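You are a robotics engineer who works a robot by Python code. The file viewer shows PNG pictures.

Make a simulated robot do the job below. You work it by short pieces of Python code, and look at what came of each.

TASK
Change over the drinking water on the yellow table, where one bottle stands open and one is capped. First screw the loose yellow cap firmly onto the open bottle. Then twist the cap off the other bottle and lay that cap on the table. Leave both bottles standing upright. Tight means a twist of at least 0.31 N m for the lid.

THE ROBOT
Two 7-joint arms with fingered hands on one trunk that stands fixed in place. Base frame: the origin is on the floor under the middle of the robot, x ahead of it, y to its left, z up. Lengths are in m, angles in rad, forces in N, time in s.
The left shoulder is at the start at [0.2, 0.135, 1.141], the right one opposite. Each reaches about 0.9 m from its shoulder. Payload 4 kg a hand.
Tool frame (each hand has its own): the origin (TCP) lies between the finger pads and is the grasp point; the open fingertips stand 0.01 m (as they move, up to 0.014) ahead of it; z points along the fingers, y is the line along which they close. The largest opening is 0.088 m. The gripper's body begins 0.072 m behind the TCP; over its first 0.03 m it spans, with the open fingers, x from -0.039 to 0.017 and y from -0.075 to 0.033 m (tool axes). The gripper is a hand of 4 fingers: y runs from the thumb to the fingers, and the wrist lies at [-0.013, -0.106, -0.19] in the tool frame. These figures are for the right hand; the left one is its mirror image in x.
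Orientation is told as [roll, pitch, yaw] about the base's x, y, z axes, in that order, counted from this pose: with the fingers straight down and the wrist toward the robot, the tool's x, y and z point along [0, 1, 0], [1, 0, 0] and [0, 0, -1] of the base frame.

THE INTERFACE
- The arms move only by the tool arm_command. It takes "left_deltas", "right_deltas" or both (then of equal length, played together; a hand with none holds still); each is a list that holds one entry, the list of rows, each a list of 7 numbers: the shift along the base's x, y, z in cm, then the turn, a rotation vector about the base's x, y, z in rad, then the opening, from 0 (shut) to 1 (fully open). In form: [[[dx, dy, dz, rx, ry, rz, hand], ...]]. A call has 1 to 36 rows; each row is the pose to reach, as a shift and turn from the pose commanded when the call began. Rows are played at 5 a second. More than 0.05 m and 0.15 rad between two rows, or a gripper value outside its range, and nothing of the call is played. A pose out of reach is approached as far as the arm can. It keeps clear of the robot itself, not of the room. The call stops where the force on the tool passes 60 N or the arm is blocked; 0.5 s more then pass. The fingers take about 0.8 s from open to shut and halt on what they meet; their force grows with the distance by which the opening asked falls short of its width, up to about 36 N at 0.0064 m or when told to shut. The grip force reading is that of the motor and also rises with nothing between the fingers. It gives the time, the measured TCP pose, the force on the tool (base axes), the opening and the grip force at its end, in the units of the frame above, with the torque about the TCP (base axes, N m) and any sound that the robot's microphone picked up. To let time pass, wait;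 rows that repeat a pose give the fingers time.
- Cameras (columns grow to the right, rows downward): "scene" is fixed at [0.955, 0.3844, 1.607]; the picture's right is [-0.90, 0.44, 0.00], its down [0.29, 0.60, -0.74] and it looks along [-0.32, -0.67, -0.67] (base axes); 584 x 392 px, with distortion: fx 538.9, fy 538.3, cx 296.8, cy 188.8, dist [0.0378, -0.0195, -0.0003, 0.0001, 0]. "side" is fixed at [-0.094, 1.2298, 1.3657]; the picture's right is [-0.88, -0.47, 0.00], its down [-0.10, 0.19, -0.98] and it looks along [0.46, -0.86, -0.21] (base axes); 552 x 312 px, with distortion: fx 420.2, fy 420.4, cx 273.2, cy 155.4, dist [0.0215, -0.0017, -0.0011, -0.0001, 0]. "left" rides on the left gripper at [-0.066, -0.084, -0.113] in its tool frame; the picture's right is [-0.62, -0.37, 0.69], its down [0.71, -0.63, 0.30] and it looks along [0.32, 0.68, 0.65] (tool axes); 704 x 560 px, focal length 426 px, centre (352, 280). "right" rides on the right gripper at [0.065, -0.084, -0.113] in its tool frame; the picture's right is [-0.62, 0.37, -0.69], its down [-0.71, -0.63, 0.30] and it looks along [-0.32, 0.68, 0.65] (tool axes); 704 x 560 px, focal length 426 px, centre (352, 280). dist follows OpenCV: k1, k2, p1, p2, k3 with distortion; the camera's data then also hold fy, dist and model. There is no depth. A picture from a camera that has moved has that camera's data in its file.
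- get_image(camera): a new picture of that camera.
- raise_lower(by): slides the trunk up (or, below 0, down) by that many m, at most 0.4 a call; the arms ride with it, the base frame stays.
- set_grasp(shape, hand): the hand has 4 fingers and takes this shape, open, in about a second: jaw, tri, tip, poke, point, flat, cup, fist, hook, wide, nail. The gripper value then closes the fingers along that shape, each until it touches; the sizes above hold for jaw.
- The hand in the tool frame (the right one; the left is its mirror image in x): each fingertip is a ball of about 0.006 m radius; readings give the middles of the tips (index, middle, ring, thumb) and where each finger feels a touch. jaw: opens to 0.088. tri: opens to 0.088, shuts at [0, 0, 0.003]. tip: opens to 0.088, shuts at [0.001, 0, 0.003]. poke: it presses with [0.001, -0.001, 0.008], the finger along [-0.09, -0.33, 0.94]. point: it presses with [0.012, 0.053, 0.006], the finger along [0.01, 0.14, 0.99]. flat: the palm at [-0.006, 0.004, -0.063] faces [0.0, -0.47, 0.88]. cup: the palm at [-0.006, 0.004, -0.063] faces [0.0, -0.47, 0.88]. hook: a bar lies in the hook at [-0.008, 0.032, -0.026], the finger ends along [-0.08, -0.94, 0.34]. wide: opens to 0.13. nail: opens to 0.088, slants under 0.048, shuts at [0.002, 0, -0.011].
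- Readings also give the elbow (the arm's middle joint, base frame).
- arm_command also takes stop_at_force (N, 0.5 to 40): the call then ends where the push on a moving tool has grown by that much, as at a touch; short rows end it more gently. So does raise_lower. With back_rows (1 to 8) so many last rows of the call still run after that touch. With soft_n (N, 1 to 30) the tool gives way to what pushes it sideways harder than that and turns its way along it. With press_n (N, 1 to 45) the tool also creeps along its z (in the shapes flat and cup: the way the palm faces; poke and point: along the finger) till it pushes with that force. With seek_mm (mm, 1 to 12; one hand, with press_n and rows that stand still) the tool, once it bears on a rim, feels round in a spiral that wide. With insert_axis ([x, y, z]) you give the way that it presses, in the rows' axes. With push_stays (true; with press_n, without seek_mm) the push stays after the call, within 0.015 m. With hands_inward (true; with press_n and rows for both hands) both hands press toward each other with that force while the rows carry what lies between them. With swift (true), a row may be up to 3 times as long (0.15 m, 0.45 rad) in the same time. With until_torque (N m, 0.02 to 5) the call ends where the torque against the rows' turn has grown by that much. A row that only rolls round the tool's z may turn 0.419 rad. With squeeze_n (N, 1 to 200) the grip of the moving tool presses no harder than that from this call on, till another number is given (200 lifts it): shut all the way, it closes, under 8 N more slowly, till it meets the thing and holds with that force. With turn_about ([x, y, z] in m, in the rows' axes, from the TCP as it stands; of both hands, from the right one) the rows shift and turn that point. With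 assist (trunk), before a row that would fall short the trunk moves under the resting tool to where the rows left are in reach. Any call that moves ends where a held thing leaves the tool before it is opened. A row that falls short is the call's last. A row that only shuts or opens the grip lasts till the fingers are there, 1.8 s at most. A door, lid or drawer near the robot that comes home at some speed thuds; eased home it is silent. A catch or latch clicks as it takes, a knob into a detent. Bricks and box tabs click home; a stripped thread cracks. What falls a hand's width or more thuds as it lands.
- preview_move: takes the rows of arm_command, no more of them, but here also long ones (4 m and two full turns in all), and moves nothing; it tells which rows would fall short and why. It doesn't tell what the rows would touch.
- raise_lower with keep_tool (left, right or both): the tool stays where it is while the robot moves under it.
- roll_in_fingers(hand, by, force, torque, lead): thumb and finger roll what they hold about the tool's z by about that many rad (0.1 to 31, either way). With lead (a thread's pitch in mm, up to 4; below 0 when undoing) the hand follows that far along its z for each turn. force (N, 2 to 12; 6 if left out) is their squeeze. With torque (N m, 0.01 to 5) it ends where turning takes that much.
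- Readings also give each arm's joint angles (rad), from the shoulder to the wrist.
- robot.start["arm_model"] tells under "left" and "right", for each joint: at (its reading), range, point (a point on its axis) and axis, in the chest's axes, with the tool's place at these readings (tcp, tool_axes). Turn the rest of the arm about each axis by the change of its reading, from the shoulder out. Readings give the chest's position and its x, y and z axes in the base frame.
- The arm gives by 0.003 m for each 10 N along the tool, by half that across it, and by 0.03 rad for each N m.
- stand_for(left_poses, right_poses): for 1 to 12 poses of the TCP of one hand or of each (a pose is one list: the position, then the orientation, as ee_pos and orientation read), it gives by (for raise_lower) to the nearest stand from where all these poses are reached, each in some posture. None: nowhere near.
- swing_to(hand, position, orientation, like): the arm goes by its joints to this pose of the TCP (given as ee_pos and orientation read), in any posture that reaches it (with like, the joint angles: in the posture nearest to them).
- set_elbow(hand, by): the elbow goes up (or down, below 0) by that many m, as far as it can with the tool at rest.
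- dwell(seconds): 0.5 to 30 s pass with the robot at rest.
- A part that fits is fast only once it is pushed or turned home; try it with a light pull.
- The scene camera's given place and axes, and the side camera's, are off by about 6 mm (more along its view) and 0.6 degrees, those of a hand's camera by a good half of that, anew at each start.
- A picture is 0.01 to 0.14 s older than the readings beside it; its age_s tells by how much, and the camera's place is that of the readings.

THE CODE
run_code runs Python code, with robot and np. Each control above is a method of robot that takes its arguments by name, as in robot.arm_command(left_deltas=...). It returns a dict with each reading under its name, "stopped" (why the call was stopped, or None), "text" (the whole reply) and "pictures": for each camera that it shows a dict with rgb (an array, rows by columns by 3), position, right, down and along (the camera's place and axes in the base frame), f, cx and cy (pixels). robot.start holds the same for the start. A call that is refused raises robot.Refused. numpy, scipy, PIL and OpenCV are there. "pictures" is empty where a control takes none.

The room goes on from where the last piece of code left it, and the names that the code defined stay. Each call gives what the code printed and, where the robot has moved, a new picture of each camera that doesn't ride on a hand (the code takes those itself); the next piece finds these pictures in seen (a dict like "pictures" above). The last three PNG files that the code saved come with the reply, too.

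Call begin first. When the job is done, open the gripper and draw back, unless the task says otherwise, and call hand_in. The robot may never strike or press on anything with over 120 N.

Request:
begin()

```text
The code runs in /workdir/runs/start0.
clock: 0.0
left_ee_pos: [0.5907, 0.1413, 1.0912]
left_orientation: [0.0, 0.0, 0.0]
left_contact_force: [-0.4, -0.2, -0.6]
left_torque: [-0.05, 0.0, 0.03]
left_opening: 0.0874
left_grasp_force: 0.1
left_shape: jaw
left_fingertips: [[-0.0051, 0.0498, 0.0022], [0.0087, 0.0498, 0.0026], [0.0232, 0.0502, 0.0002], [0.0002, -0.0502, 0.0012]]
left_joint angles: [-0.031, 0.028, -0.101, 2.4, 0.569, 0.082, -0.623]
left_elbow: [0.2475, 0.1357, 1.4998]
right_ee_pos: [0.4727, -0.2622, 1.1609]
right_orientation: [0.0, 0.001, -0.002]
right_contact_force: [-0.3, 0.2, 1.5]
right_torque: [-0.01, 0.0, 0.01]
right_opening: 0.0876
right_grasp_force: 0.1
right_shape: jaw
right_fingertips: [[0.0041, 0.0487, 0.0015], [-0.0087, 0.0498, 0.0032], [-0.0234, 0.0506, 0.0004], [0.0, -0.0497, 0.0014]]
right_joint angles: [-0.367, -0.487, -0.78, 2.452, -0.154, 0.452, -0.339]
right_elbow: [0.0736, -0.2116, 1.4686]
trunk travel left (down, up): [-0.596, 0.174]
chest position: [0.2006, 0.0002, 1.1398]
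chest axes: [[1.0, 0.0, -0.001], [0.0, 1.0, 0.0001], [0.001, -0.0001, 1.0]]
at 0 s; pictures: scene, side
```

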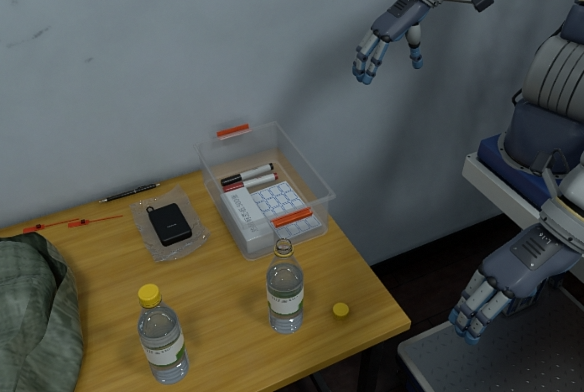

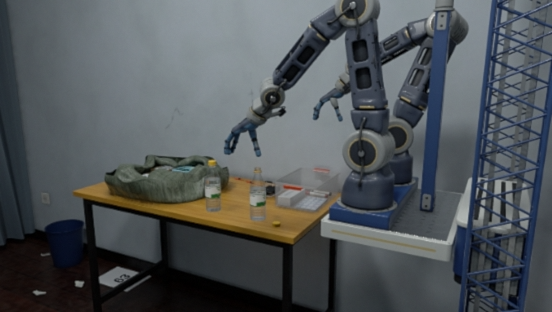

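```python
import numpy as np, cv2
from PIL import Image
print(robot.start.keys())
for k,v in robot.start['pictures'].items():
    print(k,{a:b for a,b in v.items() if a!='rgb'})
print(robot.start['arm_model'])
def save(p,name,scale=2,crop=None):
    im=Image.fromarray(np.asarray(p['rgb']).astype(np.uint8))
    if crop: im=im.crop(crop)
    im=im.resize((int(im.width*scale),int(im.height*scale)),Image.LANCZOS); im.save(name)
L=robot.get_image(camera='left'); R=robot.get_image(camera='right')
print(L.keys()); print(L['text'])
save(L['pictures']['left'],'l.png',1.5); save(R['pictures']['right'],'r.png',1.5)
save(robot.start['pictures']['scene'],'s.png',2.5)
```

```text
dict_keys(['stopped', 'text', 'clock', 'left_ee_pos', 'left_orientation', 'left_contact_force', 'left_torque', 'left_opening', 'left_grasp_force', 'left_shape', 'left_fingertips', 'left_joint angles', 'left_elbow', 'right_ee_pos', 'right_orientation', 'right_contact_force', 'right_torque', 'right_opening', 'right_grasp_force', 'right_shape', 'right_fingertips', 'right_joint angles', 'right_elbow', 'trunk travel left (down, up)', 'chest position', 'chest axes', 'pictures', 'arm_model'])
scene {'position': array([0.955 , 0.3844, 1.607 ]), 'right': array([-0.9   ,  0.4359,  0.    ]), 'down': array([ 0.293 ,  0.6049, -0.7405]), 'along': array([-0.3228, -0.6664, -0.6721]), 'f': 538.9, 'cx': 296.8, 'cy': 188.8, 'fy': 538.3, 'dist': array([ 0.0378, -0.0195, -0.0003,  0.0001,  0.    ]), 'model': 'radial', 'age_s': 0.059}
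right {'position': array([ 0.3893, -0.1956,  1.2747]), 'right': array([ 0.3696, -0.6186,  0.6933]), 'down': array([-0.6297, -0.7155, -0.3028]), 'along': array([ 0.6833, -0.3247, -0.6539]), 'f': 426.1, 'cx': 352.0, 'cy': 280.0, 'age_s': 0.041}
left {'position': array([0.5073, 0.0756, 1.2056]), 'right': array([-0.3684, -0.6199, -0.6928]), 'down': array([-0.6315,  0.7137, -0.3028]), 'along': array([ 0.6822,  0.326 , -0.6544]), 'f': 426.1, 'cx': 352.0, 'cy': 280.0, 'age_s': 0.031}
side {'position': array([-0.094 ,  1.2298,  1.3657]), 'right': array([-0.8804, -0.4742,  0.    ]), 'down': array([-0.1012,  0.1879, -0.977 ]), 'along': array([ 0.4633, -0.8601, -0.2135]), 'f': 420.2, 'cx': 273.2, 'cy': 155.4, 'fy': 420.4, 'dist': array([ 0.0215, -0.0017, -0.0011, -0.0001,  0.    ]), 'model': 'radial', 'age_s': 0.091}
{'left': {'at': [-0.03089, 0.02827, -0.10123, 2.39948, 0.56968, 0.08203, -0.62256], 'range': [[-2.16421, 2.16421], [-1.46608, 2.05949], [-2.56563, 2.56563], [0.03491, 2.56563], [-2.86234, 2.86234], [-2.00713, 2.00713], [-3.00197, 3.00197]], 'point': [[-0.001, 0.1351, -0.1495], [-0.0011, 0.1351, 0.0005], [0.0018, 0.1351, 0.1085], [0.0456, 0.1375, 0.3597], [0.1404, 0.1443, 0.3068], [0.2825, 0.1547, 0.1427], [0.3246, 0.1547, 0.0868]], 'axis': [[-0.001, 0.0001, 1.0], [0.0309, 0.9995, -0.0001], [-0.0273, 0.0008, -0.9996], [-0.0702, 0.9975, 0.0027], [-0.6539, -0.048, 0.7551], [-0.4654, 0.8124, -0.3513], [-0.6027, -0.0002, 0.7979]], 'slides': [False, False, False, False, False, False, False], 'tcp': [0.3886, 0.1422, -0.047], 'tool_axes': [[-0.0002, 1.0, 0.0001], [1.0, 0.0002, 0.0011], [0.0011, 0.0001, -1.0]]}, 'right': {'at': [-0.36634, -0.4873, -0.78034, 2.45236, -0.15429, 0.45239, -0.33824], 'range': [[-2.16421, 2.16421], [-1.46608, 2.05949], [-2.56563, 2.56563], [0.03491,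 2.56563], [-2.86234, 2.86234], [-2.00713, 2.00713], [-3.00197, 3.00197]], 'point': [[-0.001, -0.1349, -0.1495], [-0.0011, -0.1349, 0.0005], [-0.0485, -0.153, 0.096], [-0.128, -0.2113, 0.3311], [-0.0253, -0.2424, 0.3135], [0.164, -0.274, 0.2115], [0.2062, -0.274, 0.1556]], 'axis': [[0.001, -0.0001, -1.0], [-0.3582, 0.9336, -0.0005], [-0.4381, -0.1676, 0.8832], [0.3254, 0.8863, 0.3296], [0.871, -0.1452, -0.4693], [0.265, 0.9433, 0.1998], [0.6026, -0.0002, -0.798]], 'slides': [False, False, False, False, False, False, False], 'tcp': [0.2701, -0.2614, 0.0218], 'tool_axes': [[0.0002, 1.0, -0.0001], [1.0, -0.0002, 0.001], [0.001, -0.0001, -1.0]]}}
dict_keys(['stopped', 'text', 'taken', 'pictures'])
taken
at 0 s; pictures: l.png, r.png, s.png
```

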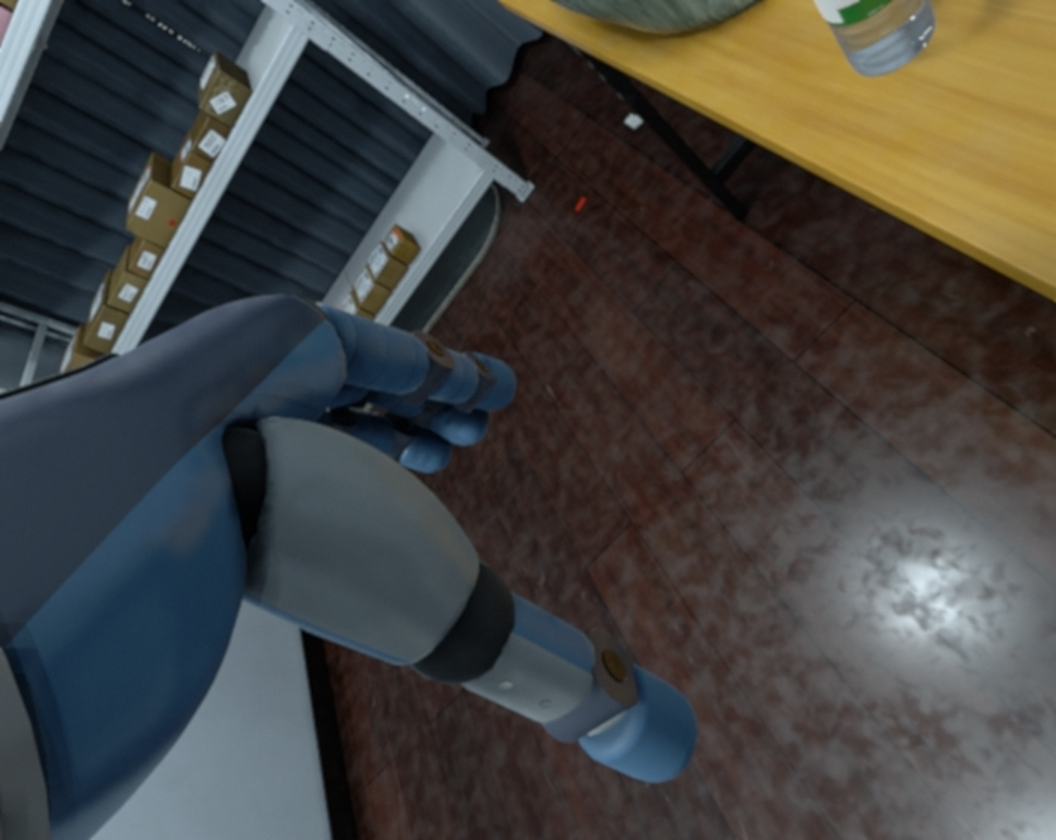

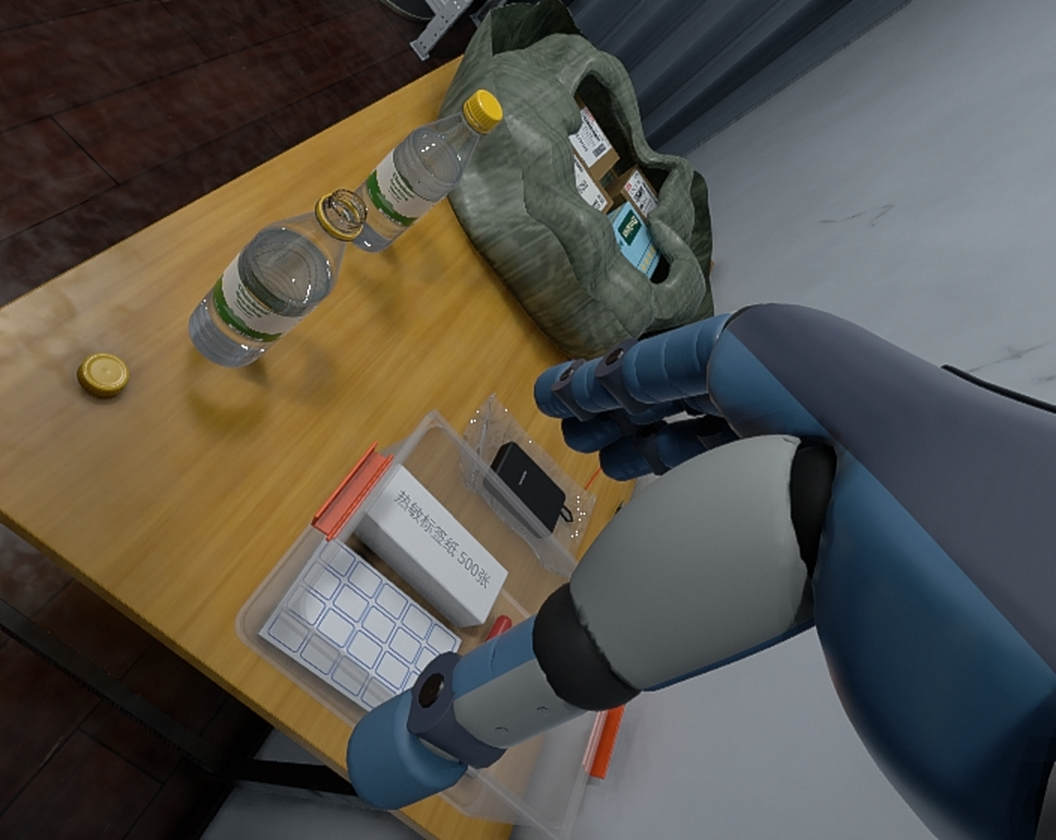

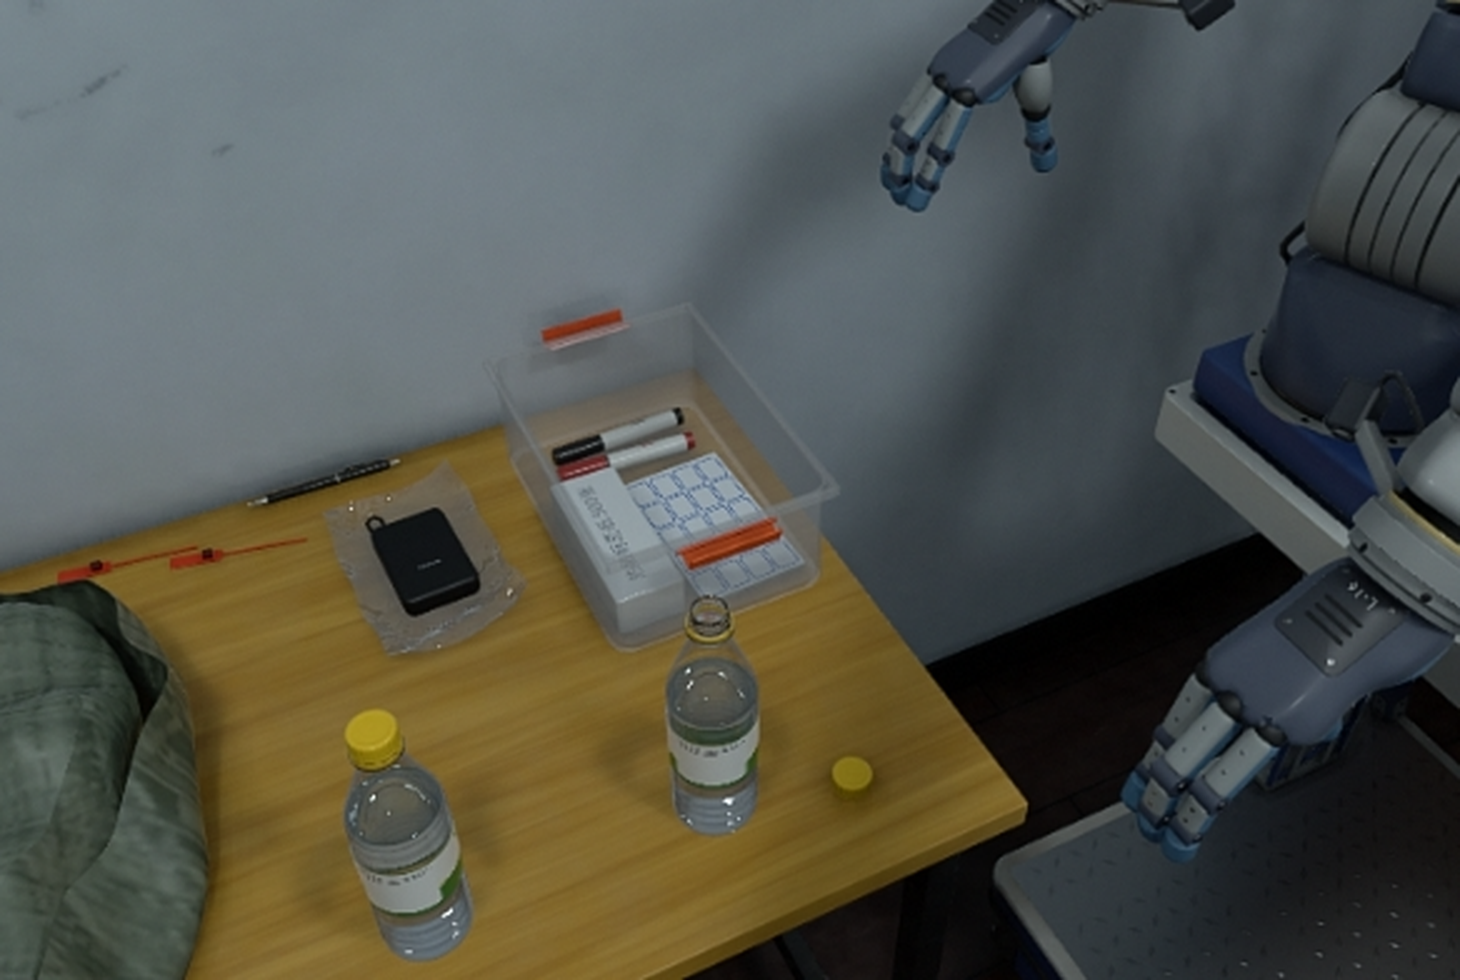

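```python
def ray(p,u,v):
    fx=p['f']; fy=p.get('fy',fx)
    if 'dist' in p:
        K=np.array([[fx,0,p['cx']],[0,fy,p['cy']],[0,0,1.]])
        x,y=cv2.undistortPoints(np.array([[[u,v]]],float),K,np.array(p['dist'],float))[0,0]
    else: x,y=(u-p['cx'])/fx,(v-p['cy'])/fy
    d=np.array(p['along'])+x*np.array(p['right'])+y*np.array(p['down'])
    return np.array(p['position']),d/np.linalg.norm(d)
def proj(p,P):
    P=np.atleast_2d(P)-np.array(p['position'])
    c=np.stack([P@p['right'],P@p['down'],P@p['along']],1)
    fx=p['f']; fy=p.get('fy',fx)
    K=np.array([[fx,0,p['cx']],[0,fy,p['cy']],[0,0,1.]])
    d=np.array(p.get('dist',np.zeros(5)),float)
    return cv2.projectPoints(c.astype(float),np.zeros(3),np.zeros(3),K,d)[0][:,0]
def tri(obs):
    A=np.zeros((3,3));b=np.zeros(3);rs=[]
    for p,u,v in obs:
        o,d=ray(p,u,v);M=np.eye(3)-np.outer(d,d);A+=M;b+=M@o;rs.append((o,M))
    X=np.linalg.solve(A,b)
    return X,[round(float(np.linalg.norm(M@(X-o))),4) for o,M in rs]
def onz(p,u,v,z):
    o,d=ray(p,u,v);return o+d*(z-o[2])/d[2]
np.set_printoptions(precision=4,suppress=True)
S0=robot.start['pictures']['scene'];D0=robot.start['pictures']['side'];R0=R['pictures']['right']
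print('open',tri([(S0,283.7,243.3),(R0,230.5,138.5),(D0,257.5,167)]))
print('capped',tri([(S0,149,291.3),(R0,322.5,72),(D0,212,161)]))
print('loose',tri([(S0,340.6,309),(R0,68.3,248.5),(D0,276,222)]))
print('corner',tri([(S0,410.4,321.5),(D0,293.5,238)]))
save(D0,'d.png',6,(170,120,370,260))
save(R0,'r.png',4,(30,40,360,290))
save(S0,'s.png',5,(120,220,420,392))
```

```text
open (array([ 0.7201, -0.1542,  0.9625]), [0.0057, 0.0047, 0.0059])
capped (array([ 0.939 , -0.1536,  0.9626]), [0.0048, 0.0048, 0.0061])
loose (array([ 0.6202, -0.1244,  0.7617]), [0.0067, 0.0063, 0.0063])
corner (array([ 0.5123, -0.0445,  0.7526]), [0.0029, 0.0029])
at 0 s; pictures: d.png, r.png, s.png
```

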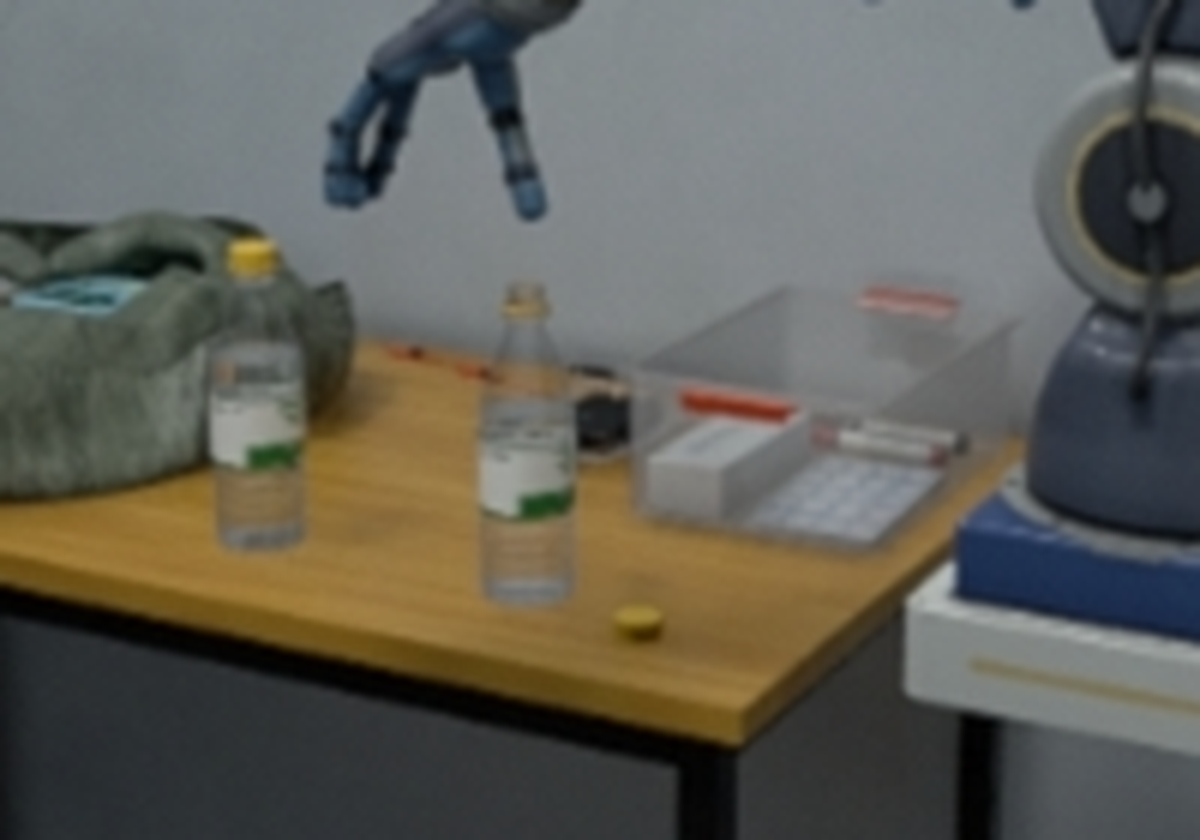

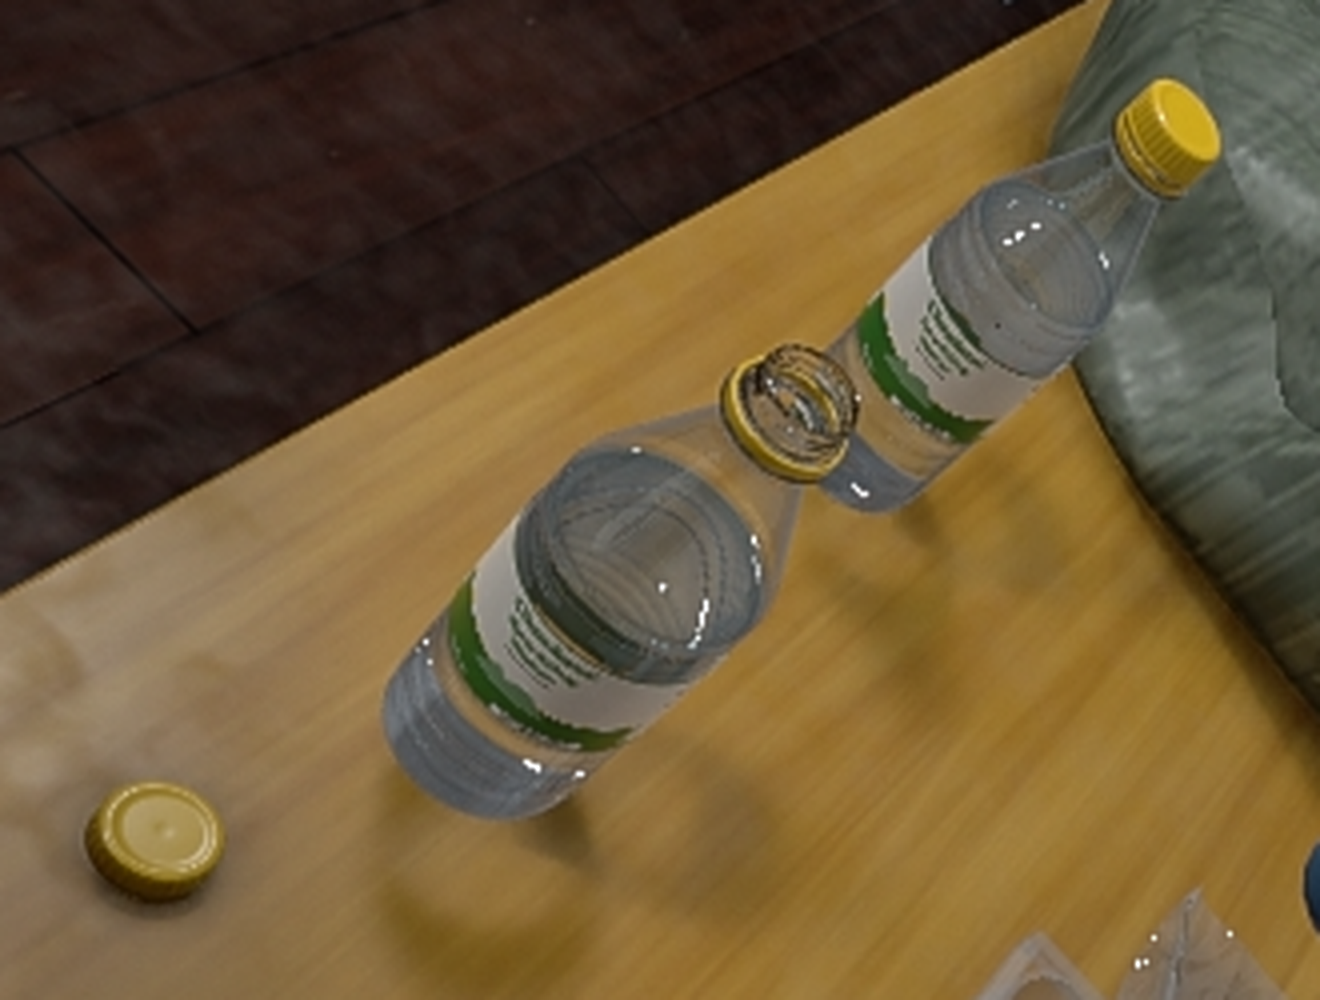

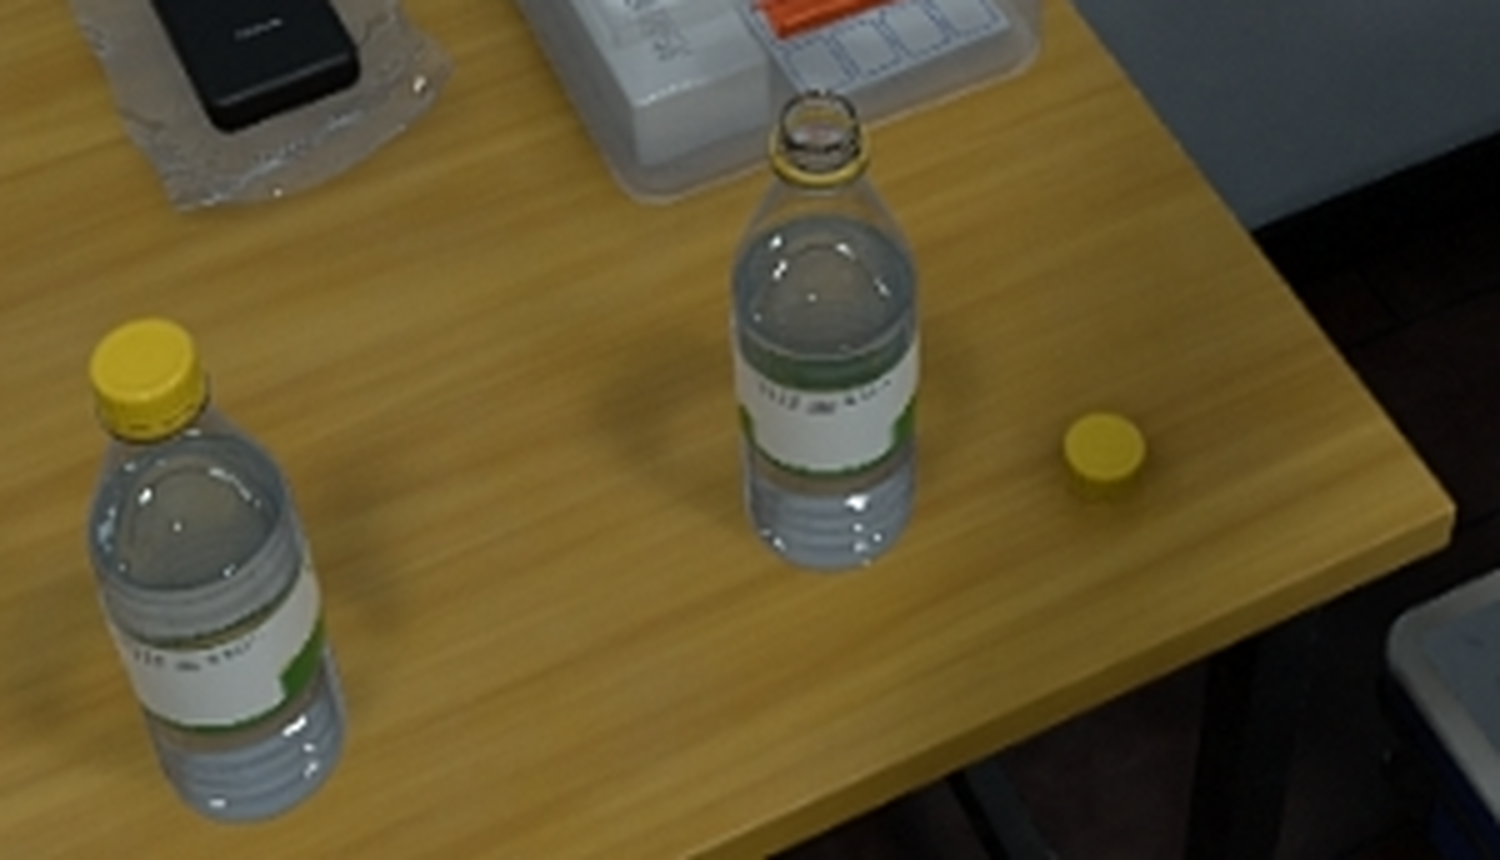

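```python
from scipy.spatial.transform import Rotation as Rot
RZ=np.array([[0,1,0],[1,0,0],[0,0,-1.]]).T
def o2R(o): return Rot.from_euler('xyz',o).as_matrix()@RZ
def R2o(Rm): return Rot.from_matrix(Rm@RZ.T).as_euler('xyz')
st=dict(robot.start)
grip={'left':1.0,'right':1.0}
def upd(r):
    for k,v in r.items():
        if k!='pictures': st[k]=v
    return r
def pose(h): return np.array(st[h+'_ee_pos'],float),o2R(st[h+'_orientation'])
def show(h,r=None):
    print(h,'t',st['clock'],'pos',st[h+'_ee_pos'],'ori',st[h+'_orientation'],'F',st[h+'_contact_force'],'T',st[h+'_torque'],'open',st[h+'_opening'],'gf',st[h+'_grasp_force'],'stop',st['stopped'])
def rows_to(h,P,Rm,g=None,step=0.03,astep=0.1,nmin=1,hold=0):
    p0,R0_=pose(h)
    d=np.array(P,float)-p0; rv=Rot.from_matrix(Rm@R0_.T).as_rotvec()
    n=int(max(nmin,np.ceil(np.linalg.norm(d)/step),np.ceil(np.linalg.norm(rv)/astep)))
    g=grip[h] if g is None else g
    rows=[list(map(float,[*(d*100*i/n),*(rv*i/n),g])) for i in range(1,n+1)]
    return rows+[rows[-1]]*hold
def cmd(h,rows,**k):
    r=upd(robot.arm_command(**{h+'_deltas':[[list(map(float,x)) for x in rows]]},**k)); grip[h]=rows[-1][6]; return r
def goto(h,P,Rm,g=None,step=0.03,astep=0.1,nmin=1,hold=0,**k):
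    r=cmd(h,rows_to(h,P,Rm,g,step,astep,nmin,hold),**k); show(h); return r
def Ryaw(y): return o2R([0,0,y])
def Rside(a,tilt=0):
    z=np.array([np.cos(a),np.sin(a),0]);x=np.array([0,0,-1.]);y=np.cross(z,x)
    return Rot.from_rotvec(y*tilt).as_matrix()@np.stack([x,y,z],1)
def prev(h,rows):
    r=robot.preview_move(**{h+'_deltas':[rows]}); return r['text']
A=np.array([0.72,-0.154]);B=np.array([0.939,-0.154]);C=np.array([0.62,-0.124])
for a in (-0.8,-1.1,-1.4,-1.57):
    for T in (A,B):
        print(a,T,robot.stand_for(left_poses=[[*T,0.83,*R2o(Rside(a))]])['text'])
for T in (A,B):
    for y in (-1.5,-1,0,1,1.5,2):
        print(T,y,robot.stand_for(right_poses=[[*T,0.955,0,0,y]])['text'])
for y in (0,0.8,1.5): print(robot.stand_for(right_poses=[[*C,0.76,0,0,y]])['text'])
```

```text
-0.8 [ 0.72  -0.154] by: 0.0
-0.8 [ 0.939 -0.154] by: -0.3
-1.1 [ 0.72  -0.154] by: 0.0
-1.1 [ 0.939 -0.154] by: -0.3
-1.4 [ 0.72  -0.154] by: 0.0
-1.4 [ 0.939 -0.154] by: -0.3
-1.57 [ 0.72  -0.154] by: 0.0
-1.57 [ 0.939 -0.154] by: -0.3
[ 0.72  -0.154] -1.5 by: 0.0
[ 0.72  -0.154] -1 by: 0.0
[ 0.72  -0.154] 0 by: 0.0
[ 0.72  -0.154] 1 by: 0.0
[ 0.72  -0.154] 1.5 by: 0.0
[ 0.72  -0.154] 2 by: 0.0
[ 0.939 -0.154] -1.5 by: None
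[ 0.939 -0.154] -1 by: None
[ 0.939 -0.154] 0 by: 0.0
[ 0.939 -0.154] 1 by: None
[ 0.939 -0.154] 1.5 by: None
[ 0.939 -0.154] 2 by: None
by: 0.0
by: 0.0
by: 0.0
at 0 s; pictures: scene, side
```

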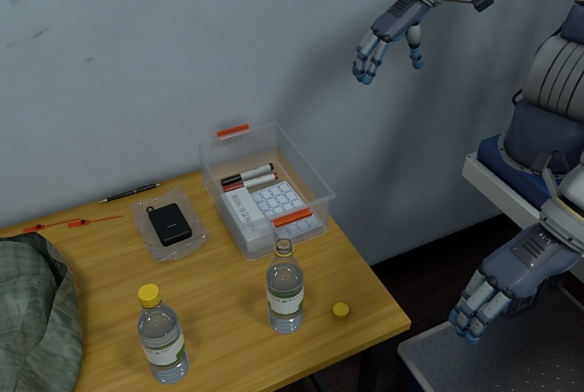

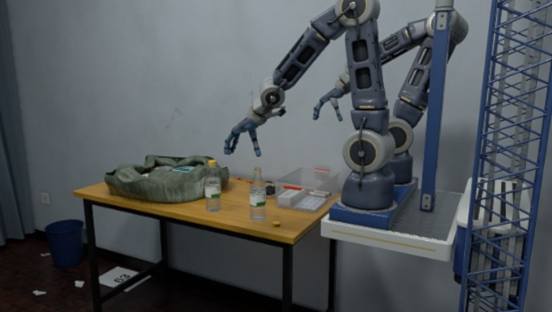

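```python
AM=robot.start['arm_model']
def fk(h,q,chest=None):
    m=AM[h]; Rm=np.eye(3); t=np.zeros(3); pts=[];axs=[]
    for i in range(7):
        p=np.array(m['point'][i]);a=np.array(m['axis'][i]);a=a/np.linalg.norm(a)
        pts.append(Rm@p+t);axs.append(Rm@a)
        Ri=Rot.from_rotvec(a*(q[i]-m['at'][i])).as_matrix()
        t=t+Rm@(p-Ri@p); Rm=Rm@Ri
    c=np.array(st['chest position']) if chest is None else np.array(chest)
    return Rm@np.array(m['tcp'])+t+c, Rm@np.array(m['tool_axes']).T, np.array(pts)+c,np.array(axs)
print(fk('right',st['right_joint angles'])[:3])
views=[]
def snap(h,keep=True):
    p=robot.get_image(camera=h)['pictures'][h]; p=dict(p); p['tcp'],p['R']=pose(h); p['h']=h
    if keep: views.append(p)
    return p
snap('right')
goto('right',[0.58,-0.24,1.08],Ryaw(0.0),hold=2); v=snap('right'); save(v,'a.png',1.3)
goto('right',[0.62,-0.16,1.04],Ryaw(0.5),hold=2); v=snap('right'); save(v,'b.png',1.3)
print(st['right_joint angles'],st['right_elbow'])
```

```text
(array([ 0.471 , -0.261 ,  1.1617]), array([[-0.001 ,  1.    ,  0.0015],
       [ 1.    ,  0.001 , -0.0008],
       [-0.0008,  0.0015, -1.    ]]), array([[ 0.1996, -0.1347,  0.9903],
       [ 0.1995, -0.1347,  1.1403],
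       [ 0.1521, -0.1528,  1.2358],
       [ 0.0727, -0.2111,  1.4709],
       [ 0.1755, -0.2422,  1.4534],
       [ 0.3648, -0.2736,  1.3514],
       [ 0.407 , -0.2736,  1.2955]]))
right t 2.5 pos [0.5781, -0.24, 1.0813] ori [0.0, 0.001, -0.002] F [0.4, -0.6, 0.0] T [0.0, -0.01, 0.03] open 0.0876 gf 0.1 stop None
right t 4.1 pos [0.6201, -0.1595, 1.0402] ori [0.001, 0.001, 0.504] F [-0.3, 0.5, 0.9] T [-0.01, 0.03, 0.03] open 0.0876 gf 0.1 stop None
[-1.991, -0.501, -2.063, 2.274, -0.157, 0.108, -0.597] [0.3075, -0.2973, 1.4467]
at 4 s; pictures: scene, side, a.png, b.png
```

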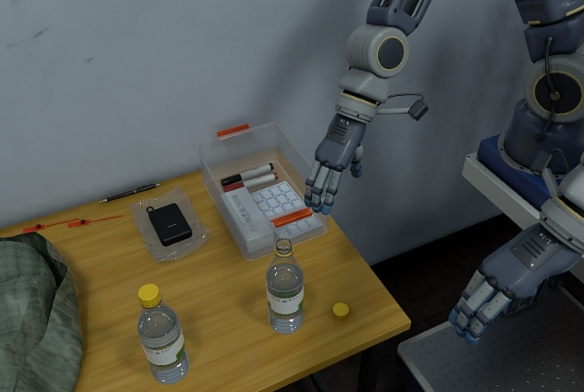

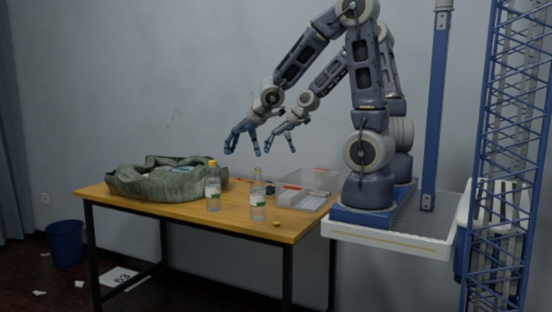

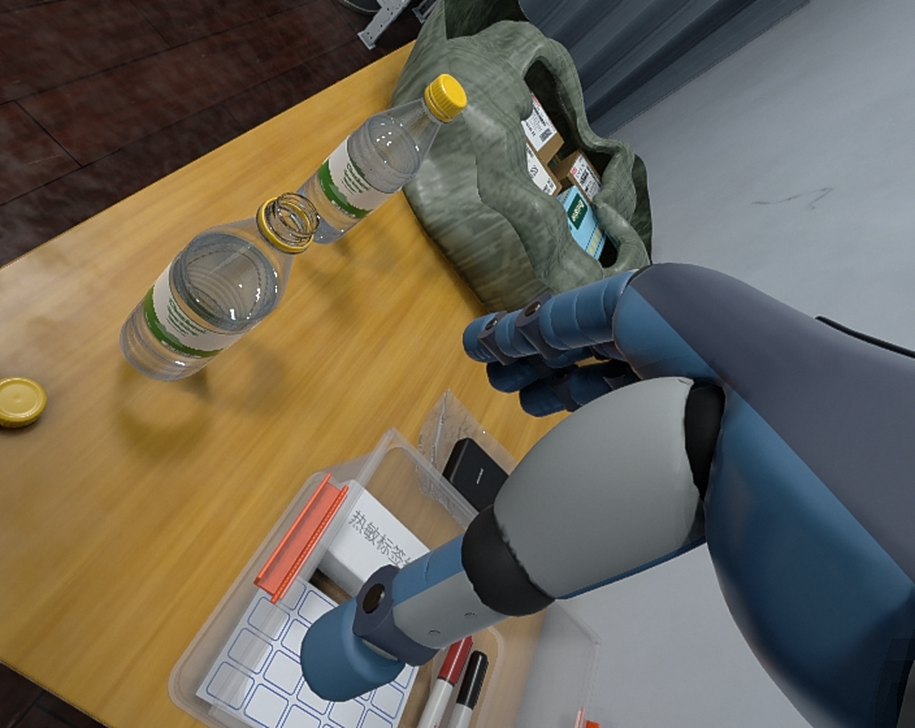

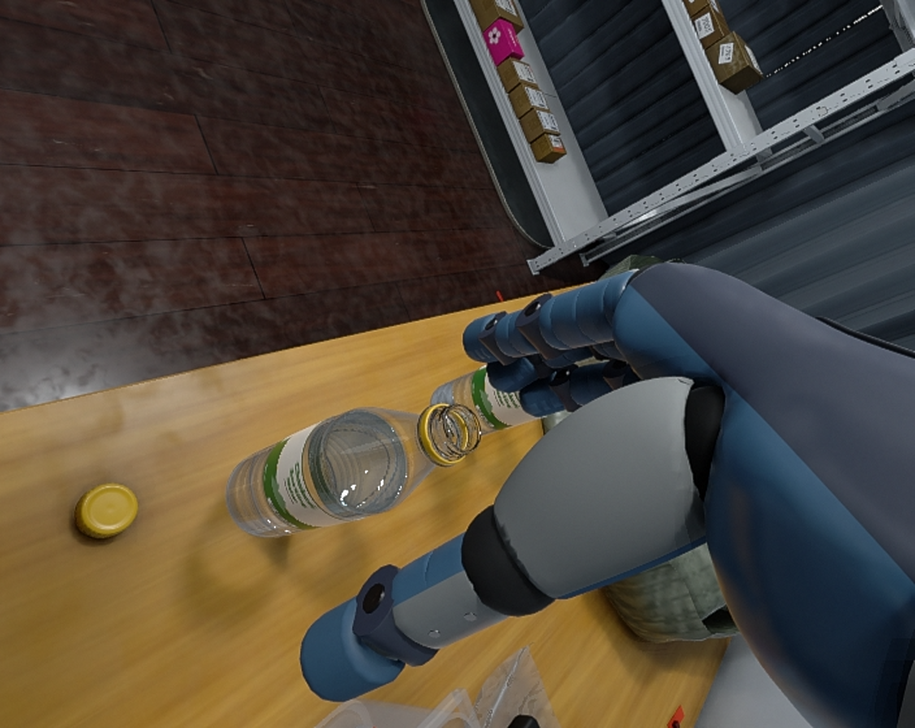

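```python
for P,y in [([0.66,-0.18,1.03],1.0),([0.68,-0.19,1.03],1.5),([0.70,-0.16,1.02],0.8),([0.70,-0.15,1.02],0.0),([0.68,-0.12,1.03],-0.6),([0.66,-0.16,1.03],-0.2)]:
    goto('right',P,Ryaw(y),hold=2); v=snap('right'); print(st['right_joint angles'],st['right_elbow'])
def sheet(vs,name,cols=3,scale=0.75):
    ims=[Image.fromarray(np.asarray(v['rgb']).astype(np.uint8)) for v in vs]
    w,h=int(ims[0].width*scale),int(ims[0].height*scale)
    o=Image.new('RGB',(w*cols,h*((len(ims)+cols-1)//cols)))
    for i,im in enumerate(ims): o.paste(im.resize((w,h),Image.LANCZOS),(w*(i%cols),h*(i//cols)))
    o.save(name)
sheet(views[3:],'a.png')
```

```text
right t 5.7 pos [0.6605, -0.1801, 1.0309] ori [0.003, 0.0, 0.997] F [0.1, -0.3, -0.5] T [0.02, -0.01, 0.0] open 0.0876 gf 0.1 stop None
[-1.976, -0.871, -1.944, 1.955, -0.36, 0.55, -0.958] [0.345, -0.381, 1.362]
right t 7.4 pos [0.6805, -0.1889, 1.0288] ori [0.0, -0.002, 1.504] F [-0.1, -0.4, -0.2] T [-0.01, -0.02, -0.01] open 0.0876 gf 0.0 stop None
[-2.079, -1.096, -1.861, 1.655, -0.44, 1.023, -1.333] [0.3877, -0.4043, 1.2967]
right t 9.5 pos [0.7, -0.1605, 1.0212] ori [-0.002, 0.002, 0.799] F [-0.4, 0.7, -0.3] T [0.0, 0.01, -0.01] open 0.0876 gf 0.1 stop None
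[-2.14, -0.819, -2.08, 1.918, -0.391, 0.391, -0.714] [0.3768, -0.3479, 1.3728]
right t 11.6 pos [0.6998, -0.1515, 1.0194] ori [-0.005, -0.005, -0.003] F [0.2, -0.4, -0.6] T [-0.03, 0.02, 0.01] open 0.0876 gf 0.0 stop None
[-2.161, -0.836, -1.913, 2.122, -1.82, 0.674, 1.408] [0.3818, -0.3431, 1.3727]
right t 12.6 pos [0.6905, -0.1383, 1.0247] ori [0.002, -0.003, -0.256] F [-0.6, 0.5, 0.8] T [-0.04, 0.0, -0.02] open 0.0876 gf 0.0 stop None
[-2.161, -1.168, -1.607, 2.152, -1.92, 1.258, 1.571] [0.4158, -0.3899, 1.28]
right t 13.5 pos [0.6601, -0.1592, 1.0289] ori [0.002, 0.009, -0.197] F [-0.5, 0.3, 0.0] T [-0.01, -0.04, 0.0] open 0.0876 gf 0.1 stop None
[-2.028, -1.152, -1.559, 2.248, -1.892, 1.204, 1.499] [0.3803, -0.4125, 1.2862]
at 13 s; pictures: scene, side, a.png
```

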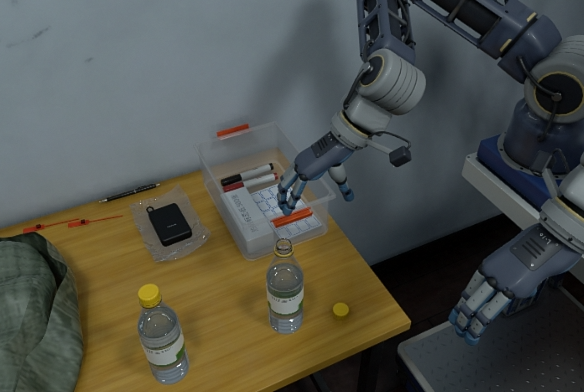

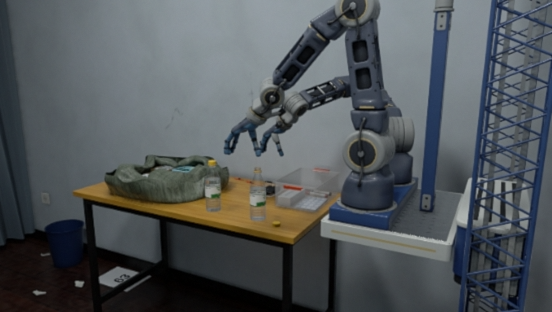

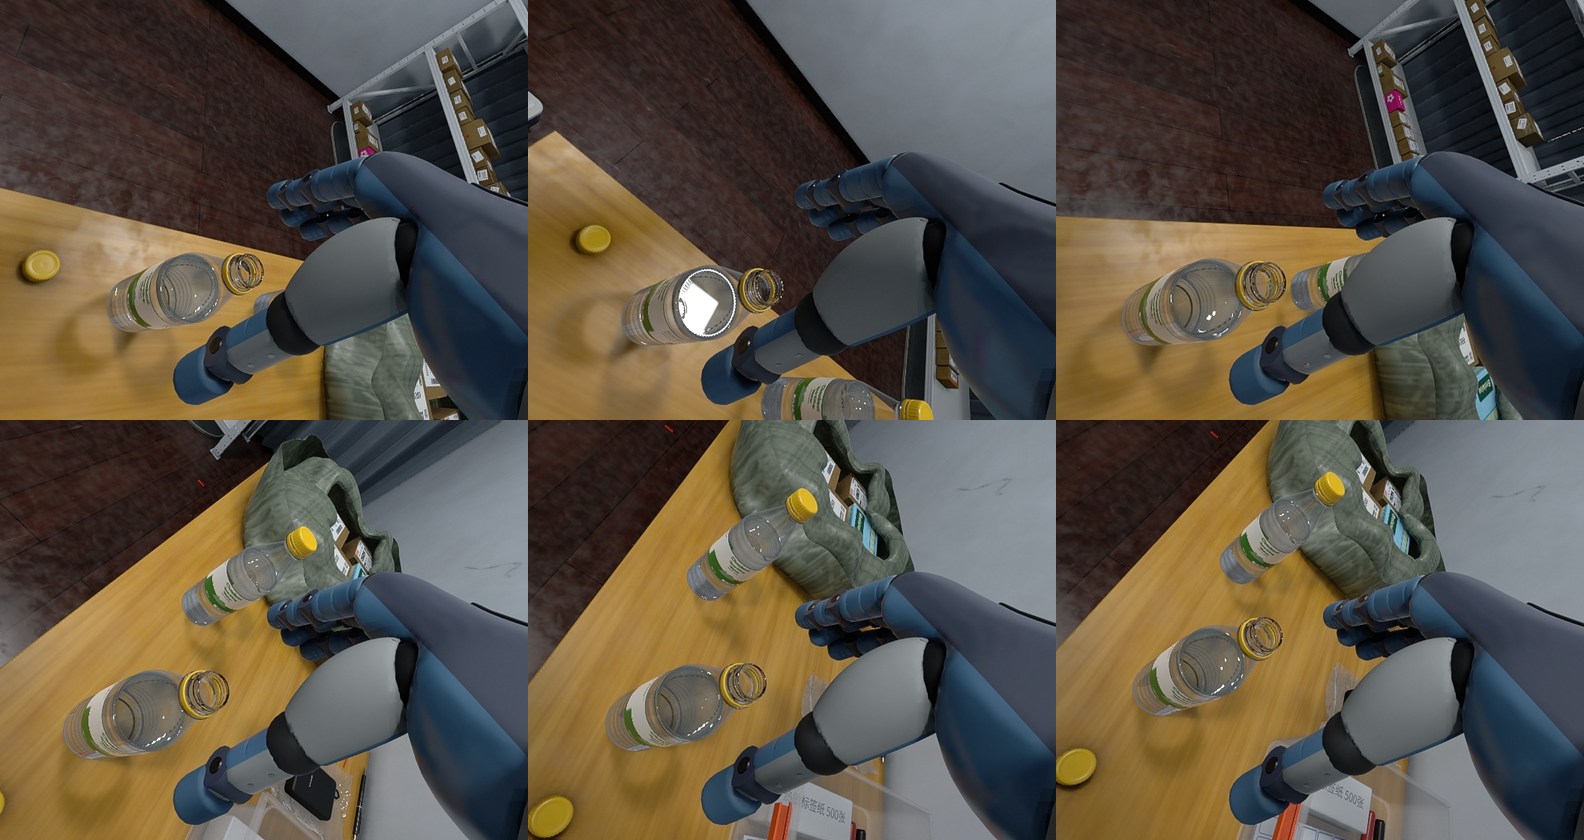

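```python
print(st['text'])
from scipy.optimize import least_squares
def handmask(vs):
    g=np.stack([np.asarray(v['rgb']).astype(float) for v in vs]); 
    m=np.ones(g.shape[1:3],np.uint8)*255
    poly=np.array([[350,240],[480,195],[530,195],[704,260],[704,560],[600,560],[530,440],[420,480],[290,545],[225,540],[225,470],[350,405],[385,345],[370,300]])
    cv2.fillPoly(m,[poly],0); return m
mk=handmask(views)
sift=cv2.SIFT_create(4000,contrastThreshold=0.015)
feats=[sift.detectAndCompute(cv2.cvtColor(np.asarray(v['rgb']).astype(np.uint8),cv2.COLOR_RGB2GRAY),mk) for v in views]
bf=cv2.BFMatcher()
def camc(v,x):
    # corrected camera: x=[dt(tool),drot(tool)]
    Rt=v['R']; dR=Rt@Rot.from_rotvec(x[3:6]).as_matrix()@Rt.T
    q=dict(v); q['position']=np.array(v['position'])+Rt@x[:3]
    for k in('right','down','along'): q[k]=dR@np.array(v[k])
    return q
def dirs(v,uv):
    d=np.array(v['along'])+np.outer((uv[:,0]-v['cx'])/v['f'],v['right'])+np.outer((uv[:,1]-v['cy'])/v['f'],v['down'])
    return d/np.linalg.norm(d,axis=1,keepdims=True)
def epi(vi,vj,a,b):
    da,db=dirs(vi,a),dirs(vj,b); t=np.array(vj['position'])-np.array(vi['position'])
    n1=np.cross(t,da);n2=np.cross(t,db)
    return (n1*db).sum(1)/np.sqrt((n1**2).sum(1)+(n2**2).sum(1))*426
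pairs=[]
for i in range(len(views)):
    for j in range(i+1,len(views)):
        ms=[m for m,n in bf.knnMatch(feats[i][1],feats[j][1],k=2) if m.distance<0.7*n.distance]
        if len(ms)<5: continue
        a=np.array([feats[i][0][m.queryIdx].pt for m in ms]);b=np.array([feats[j][0][m.trainIdx].pt for m in ms])
        e=epi(views[i],views[j],a,b); ok=np.abs(e)<10
        if ok.sum()>=6: pairs.append((i,j,a[ok],b[ok])); print(i,j,ok.sum(),np.round(np.median(e[ok]),2),end=' | ')
def res(x):
    cs=[camc(v,x) for v in views]
    return np.concatenate([epi(cs[i],cs[j],a,b) for i,j,a,b in pairs]+[x[:3]/0.004*0.5,x[3:]/0.006*0.5])
s=least_squares(res,np.zeros(6),loss='cauchy',f_scale=0.5,x_scale=0.003); print('\n',s.x,np.median(np.abs(res(np.zeros(6)))),np.median(np.abs(s.fun)))
print(np.sqrt(np.diag(np.linalg.inv(s.jac.T@s.jac)))*0.4)
XR=s.x
print('wall',onz(S0,200,171,0.75),onz(S0,0,229,0.75))
for v in views: print(v['R'].T@(v['position']-v['tcp']),v['R'].T@v['along'])
```

```text
clock: 13.5
left_ee_pos: [0.591, 0.1415, 1.0914]
left_orientation: [0.0, 0.001, 0.0]
left_contact_force: [0.5, 0.0, 0.3]
left_mean force: [0.22, -0.05, -0.03]
left_torque: [-0.02, 0.0, 0.0]
left_opening: 0.0874
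left_grasp_force: 0.1
left_shape: jaw
left_fingertips: [[-0.0051, 0.0498, 0.0022], [0.0087, 0.0498, 0.0026], [0.0232, 0.0502, 0.0002], [0.0002, -0.0502, 0.0012]]
left_joint angles: [-0.04, 0.026, -0.112, 2.398, 0.545, 0.087, -0.597]
left_elbow: [0.2461, 0.1383, 1.4991]
right_ee_pos: [0.6601, -0.1592, 1.0289]
right_orientation: [0.002, 0.009, -0.197]
right_contact_force: [-0.5, 0.3, 0.0]
right_mean force: [-0.19, 0.13, 0.01]
right_torque: [-0.01, -0.04, 0.0]
right_opening: 0.0876
right_grasp_force: 0.1
right_shape: jaw
right_fingertips: [[0.0041, 0.0487, 0.0015], [-0.0087, 0.0498, 0.0032], [-0.0234, 0.0506, 0.0004], [0.0, -0.0497, 0.0014]]
right_joint angles: [-2.028, -1.152, -1.559, 2.248, -1.892, 1.204, 1.499]
right_elbow: [0.3803, -0.4125, 1.2862]
right joints allow a turn about the tool's z of: [0.349, -2.094]
trunk travel left (down, up): [-0.596, 0.174]
chest position: [0.2002, -0.0003, 1.1398]
chest axes: [[1.0, 0.0001, -0.0014], [-0.0001, 1.0, 0.0002], [0.0014, -0.0002, 1.0]]
0 1 277 -0.26 | 0 2 58 0.05 | 0 3 52 0.86 | 0 5 42 -0.39 | 0 6 65 -0.1 | 0 7 41 -0.49 | 0 8 72 0.08 | 1 2 66 -0.23 | 1 3 71 1.18 | 1 5 61 -0.27 | 1 6 119 0.01 | 1 7 87 -0.07 | 1 8 134 0.62 | 2 3 105 0.76 | 2 4 24 1.31 | 2 5 180 -0.27 | 2 6 50 0.45 | 2 8 11 1.26 | 3 4 94 0.61 | 3 5 234 0.25 | 3 6 15 1.43 | 3 7 22 1.15 | 3 8 30 2.04 | 4 5 48 1.39 | 4 6 7 1.85 | 4 7 6 2.08 | 4 8 9 2.37 | 5 6 24 0.88 | 5 7 32 0.51 | 5 8 46 1.33 | 6 7 180 -0.18 | 6 8 294 -0.49 | 7 8 317 -1.06 | 
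 [-0.003   0.0017 -0.2419 -0.0031  0.0042 -0.0054] 0.5701695354710993 0.32206873913211803
[0.0003 0.0002 0.0067 0.0003 0.0002 0.0008]
wall [ 0.7287 -0.6273  0.75  ] [ 1.1789 -0.6288  0.75  ]
[ 0.0664 -0.0836 -0.1137] [-0.3233  0.6846  0.6532]
[ 0.0675 -0.0823 -0.1136] [-0.3246  0.6838  0.6535]
[ 0.066  -0.0822 -0.1134] [-0.3233  0.6833  0.6546]
[ 0.0661 -0.0836 -0.1126] [-0.3234  0.6843  0.6536]
[ 0.0644 -0.0836 -0.1132] [-0.3253  0.6838  0.6532]
[ 0.0645 -0.084  -0.1118] [-0.324   0.6819  0.6558]
[ 0.0664 -0.0827 -0.1132] [-0.3225  0.6833  0.6549]
[ 0.0664 -0.0832 -0.1118] [-0.3249  0.6843  0.6528]
[ 0.0668 -0.0834 -0.1127] [-0.3231  0.6845  0.6535]
at 13 s; pictures: none, as the robot has not moved
```

```python
def res2(y):
    x=np.array([y[0],y[1],0,*y[2:5]])
    cs=[camc(v,x) for v in views]
    return np.concatenate([epi(cs[i],cs[j],a,b) for i,j,a,b in pairs])
s=least_squares(res2,np.zeros(5),loss='cauchy',f_scale=0.5,x_scale=0.003); print(s.x,np.median(np.abs(s.fun)))
XR=np.array([s.x[0],s.x[1],0,*s.x[2:5]])
def circ(c,r,n=60):
    t=np.linspace(0,2*np.pi,n);return np.stack([c[0]+r*np.cos(t),c[1]+r*np.sin(t),np.full(n,c[2])],1)
from PIL import ImageDraw
def crops(vs,c,circles,name,half=45,sc=4,cols=4,X=None):
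    tiles=[]
    for k,v in enumerate(vs):
        q=camc(v,XR if X is None else X) if 'R' in v and 'cal' not in v else v
        u=proj(q,c)[0]; x0,y0=int(u[0])-half,int(u[1])-half
        im=Image.fromarray(np.asarray(v['rgb']).astype(np.uint8)).crop((x0,y0,x0+2*half,y0+2*half)).resize((2*half*sc,)*2,Image.BICUBIC)
        d=ImageDraw.Draw(im)
        for cc,r in circles:
            pp=(proj(q,circ(cc,r,40))-[x0,y0]+0.5)*sc
            for p in pp: d.ellipse([p[0]-1,p[1]-1,p[0]+1,p[1]+1],fill=(255,0,0))
        d.text((3,3),f'{k} {x0},{y0}',fill=(255,255,255)); tiles.append(im)
    w=2*half*sc;o=Image.new('RGB',(w*cols,w*((len(tiles)+cols-1)//cols)))
    for i,im in enumerate(tiles): o.paste(im,(w*(i%cols),w*(i//cols)))
    o.save(name)
cs=[camc(v,XR) for v in views]
print(tri([(cs[1],296/1.3,218/1.3),(cs[2],459/1.3,430/1.3),(cs[3],249/.75,272/.75),(cs[4],(767-528)/.75,289/.75),(cs[5],(1268-1056)/.75,283/.75),(cs[6],211/.75,(690-420)/.75)]))
print(tri([(cs[0],70.5,248),(cs[2],110/1.3,509/1.3),(cs[3],43/.75,265/.75),(cs[4],(595-528)/.75,239/.75)]))
print(tri([(cs[1],452/1.3,95/1.3),(cs[4],(922-528)/.75,414/.75),(cs[6],306/.75,(541-420)/.75),(cs[7],(805-528)/.75,(502-420)/.75)]))
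NA,_=tri([(cs[1],296/1.3,218/1.3),(cs[2],459/1.3,430/1.3),(cs[3],249/.75,272/.75),(cs[4],(767-528)/.75,289/.75),(cs[5],(1268-1056)/.75,283/.75),(cs[6],211/.75,(690-420)/.75)])
crops(views[1:],NA,[(NA,0.0125)],'a.png')
CC,_=tri([(cs[0],70.5,248),(cs[2],110/1.3,509/1.3),(cs[3],43/.75,265/.75),(cs[4],(595-528)/.75,239/.75)])
crops([views[i] for i in(0,1,2,3,4,7,8)],CC,[(CC,0.0155)],'b.png')
print('platform',onz(S0,467,154,0.9),onz(S0,467,154,0.93))
```

```text
[-0.0017  0.0018 -0.0025  0.0042 -0.0009] 0.3958172880483853
(array([ 0.7223, -0.1592,  0.962 ]), [0.001, 0.0005, 0.0007, 0.001, 0.0009, 0.0011])
(array([ 0.6215, -0.129 ,  0.7637]), [0.0013, 0.0003, 0.0009, 0.0012])
(array([ 0.9339, -0.1577,  0.9686]), [0.003, 0.0017, 0.0003, 0.0015])
platform [ 0.2476 -0.2589  0.9   ] [ 0.2776 -0.2316  0.93  ]
at 13 s; pictures: a.png, b.png
```

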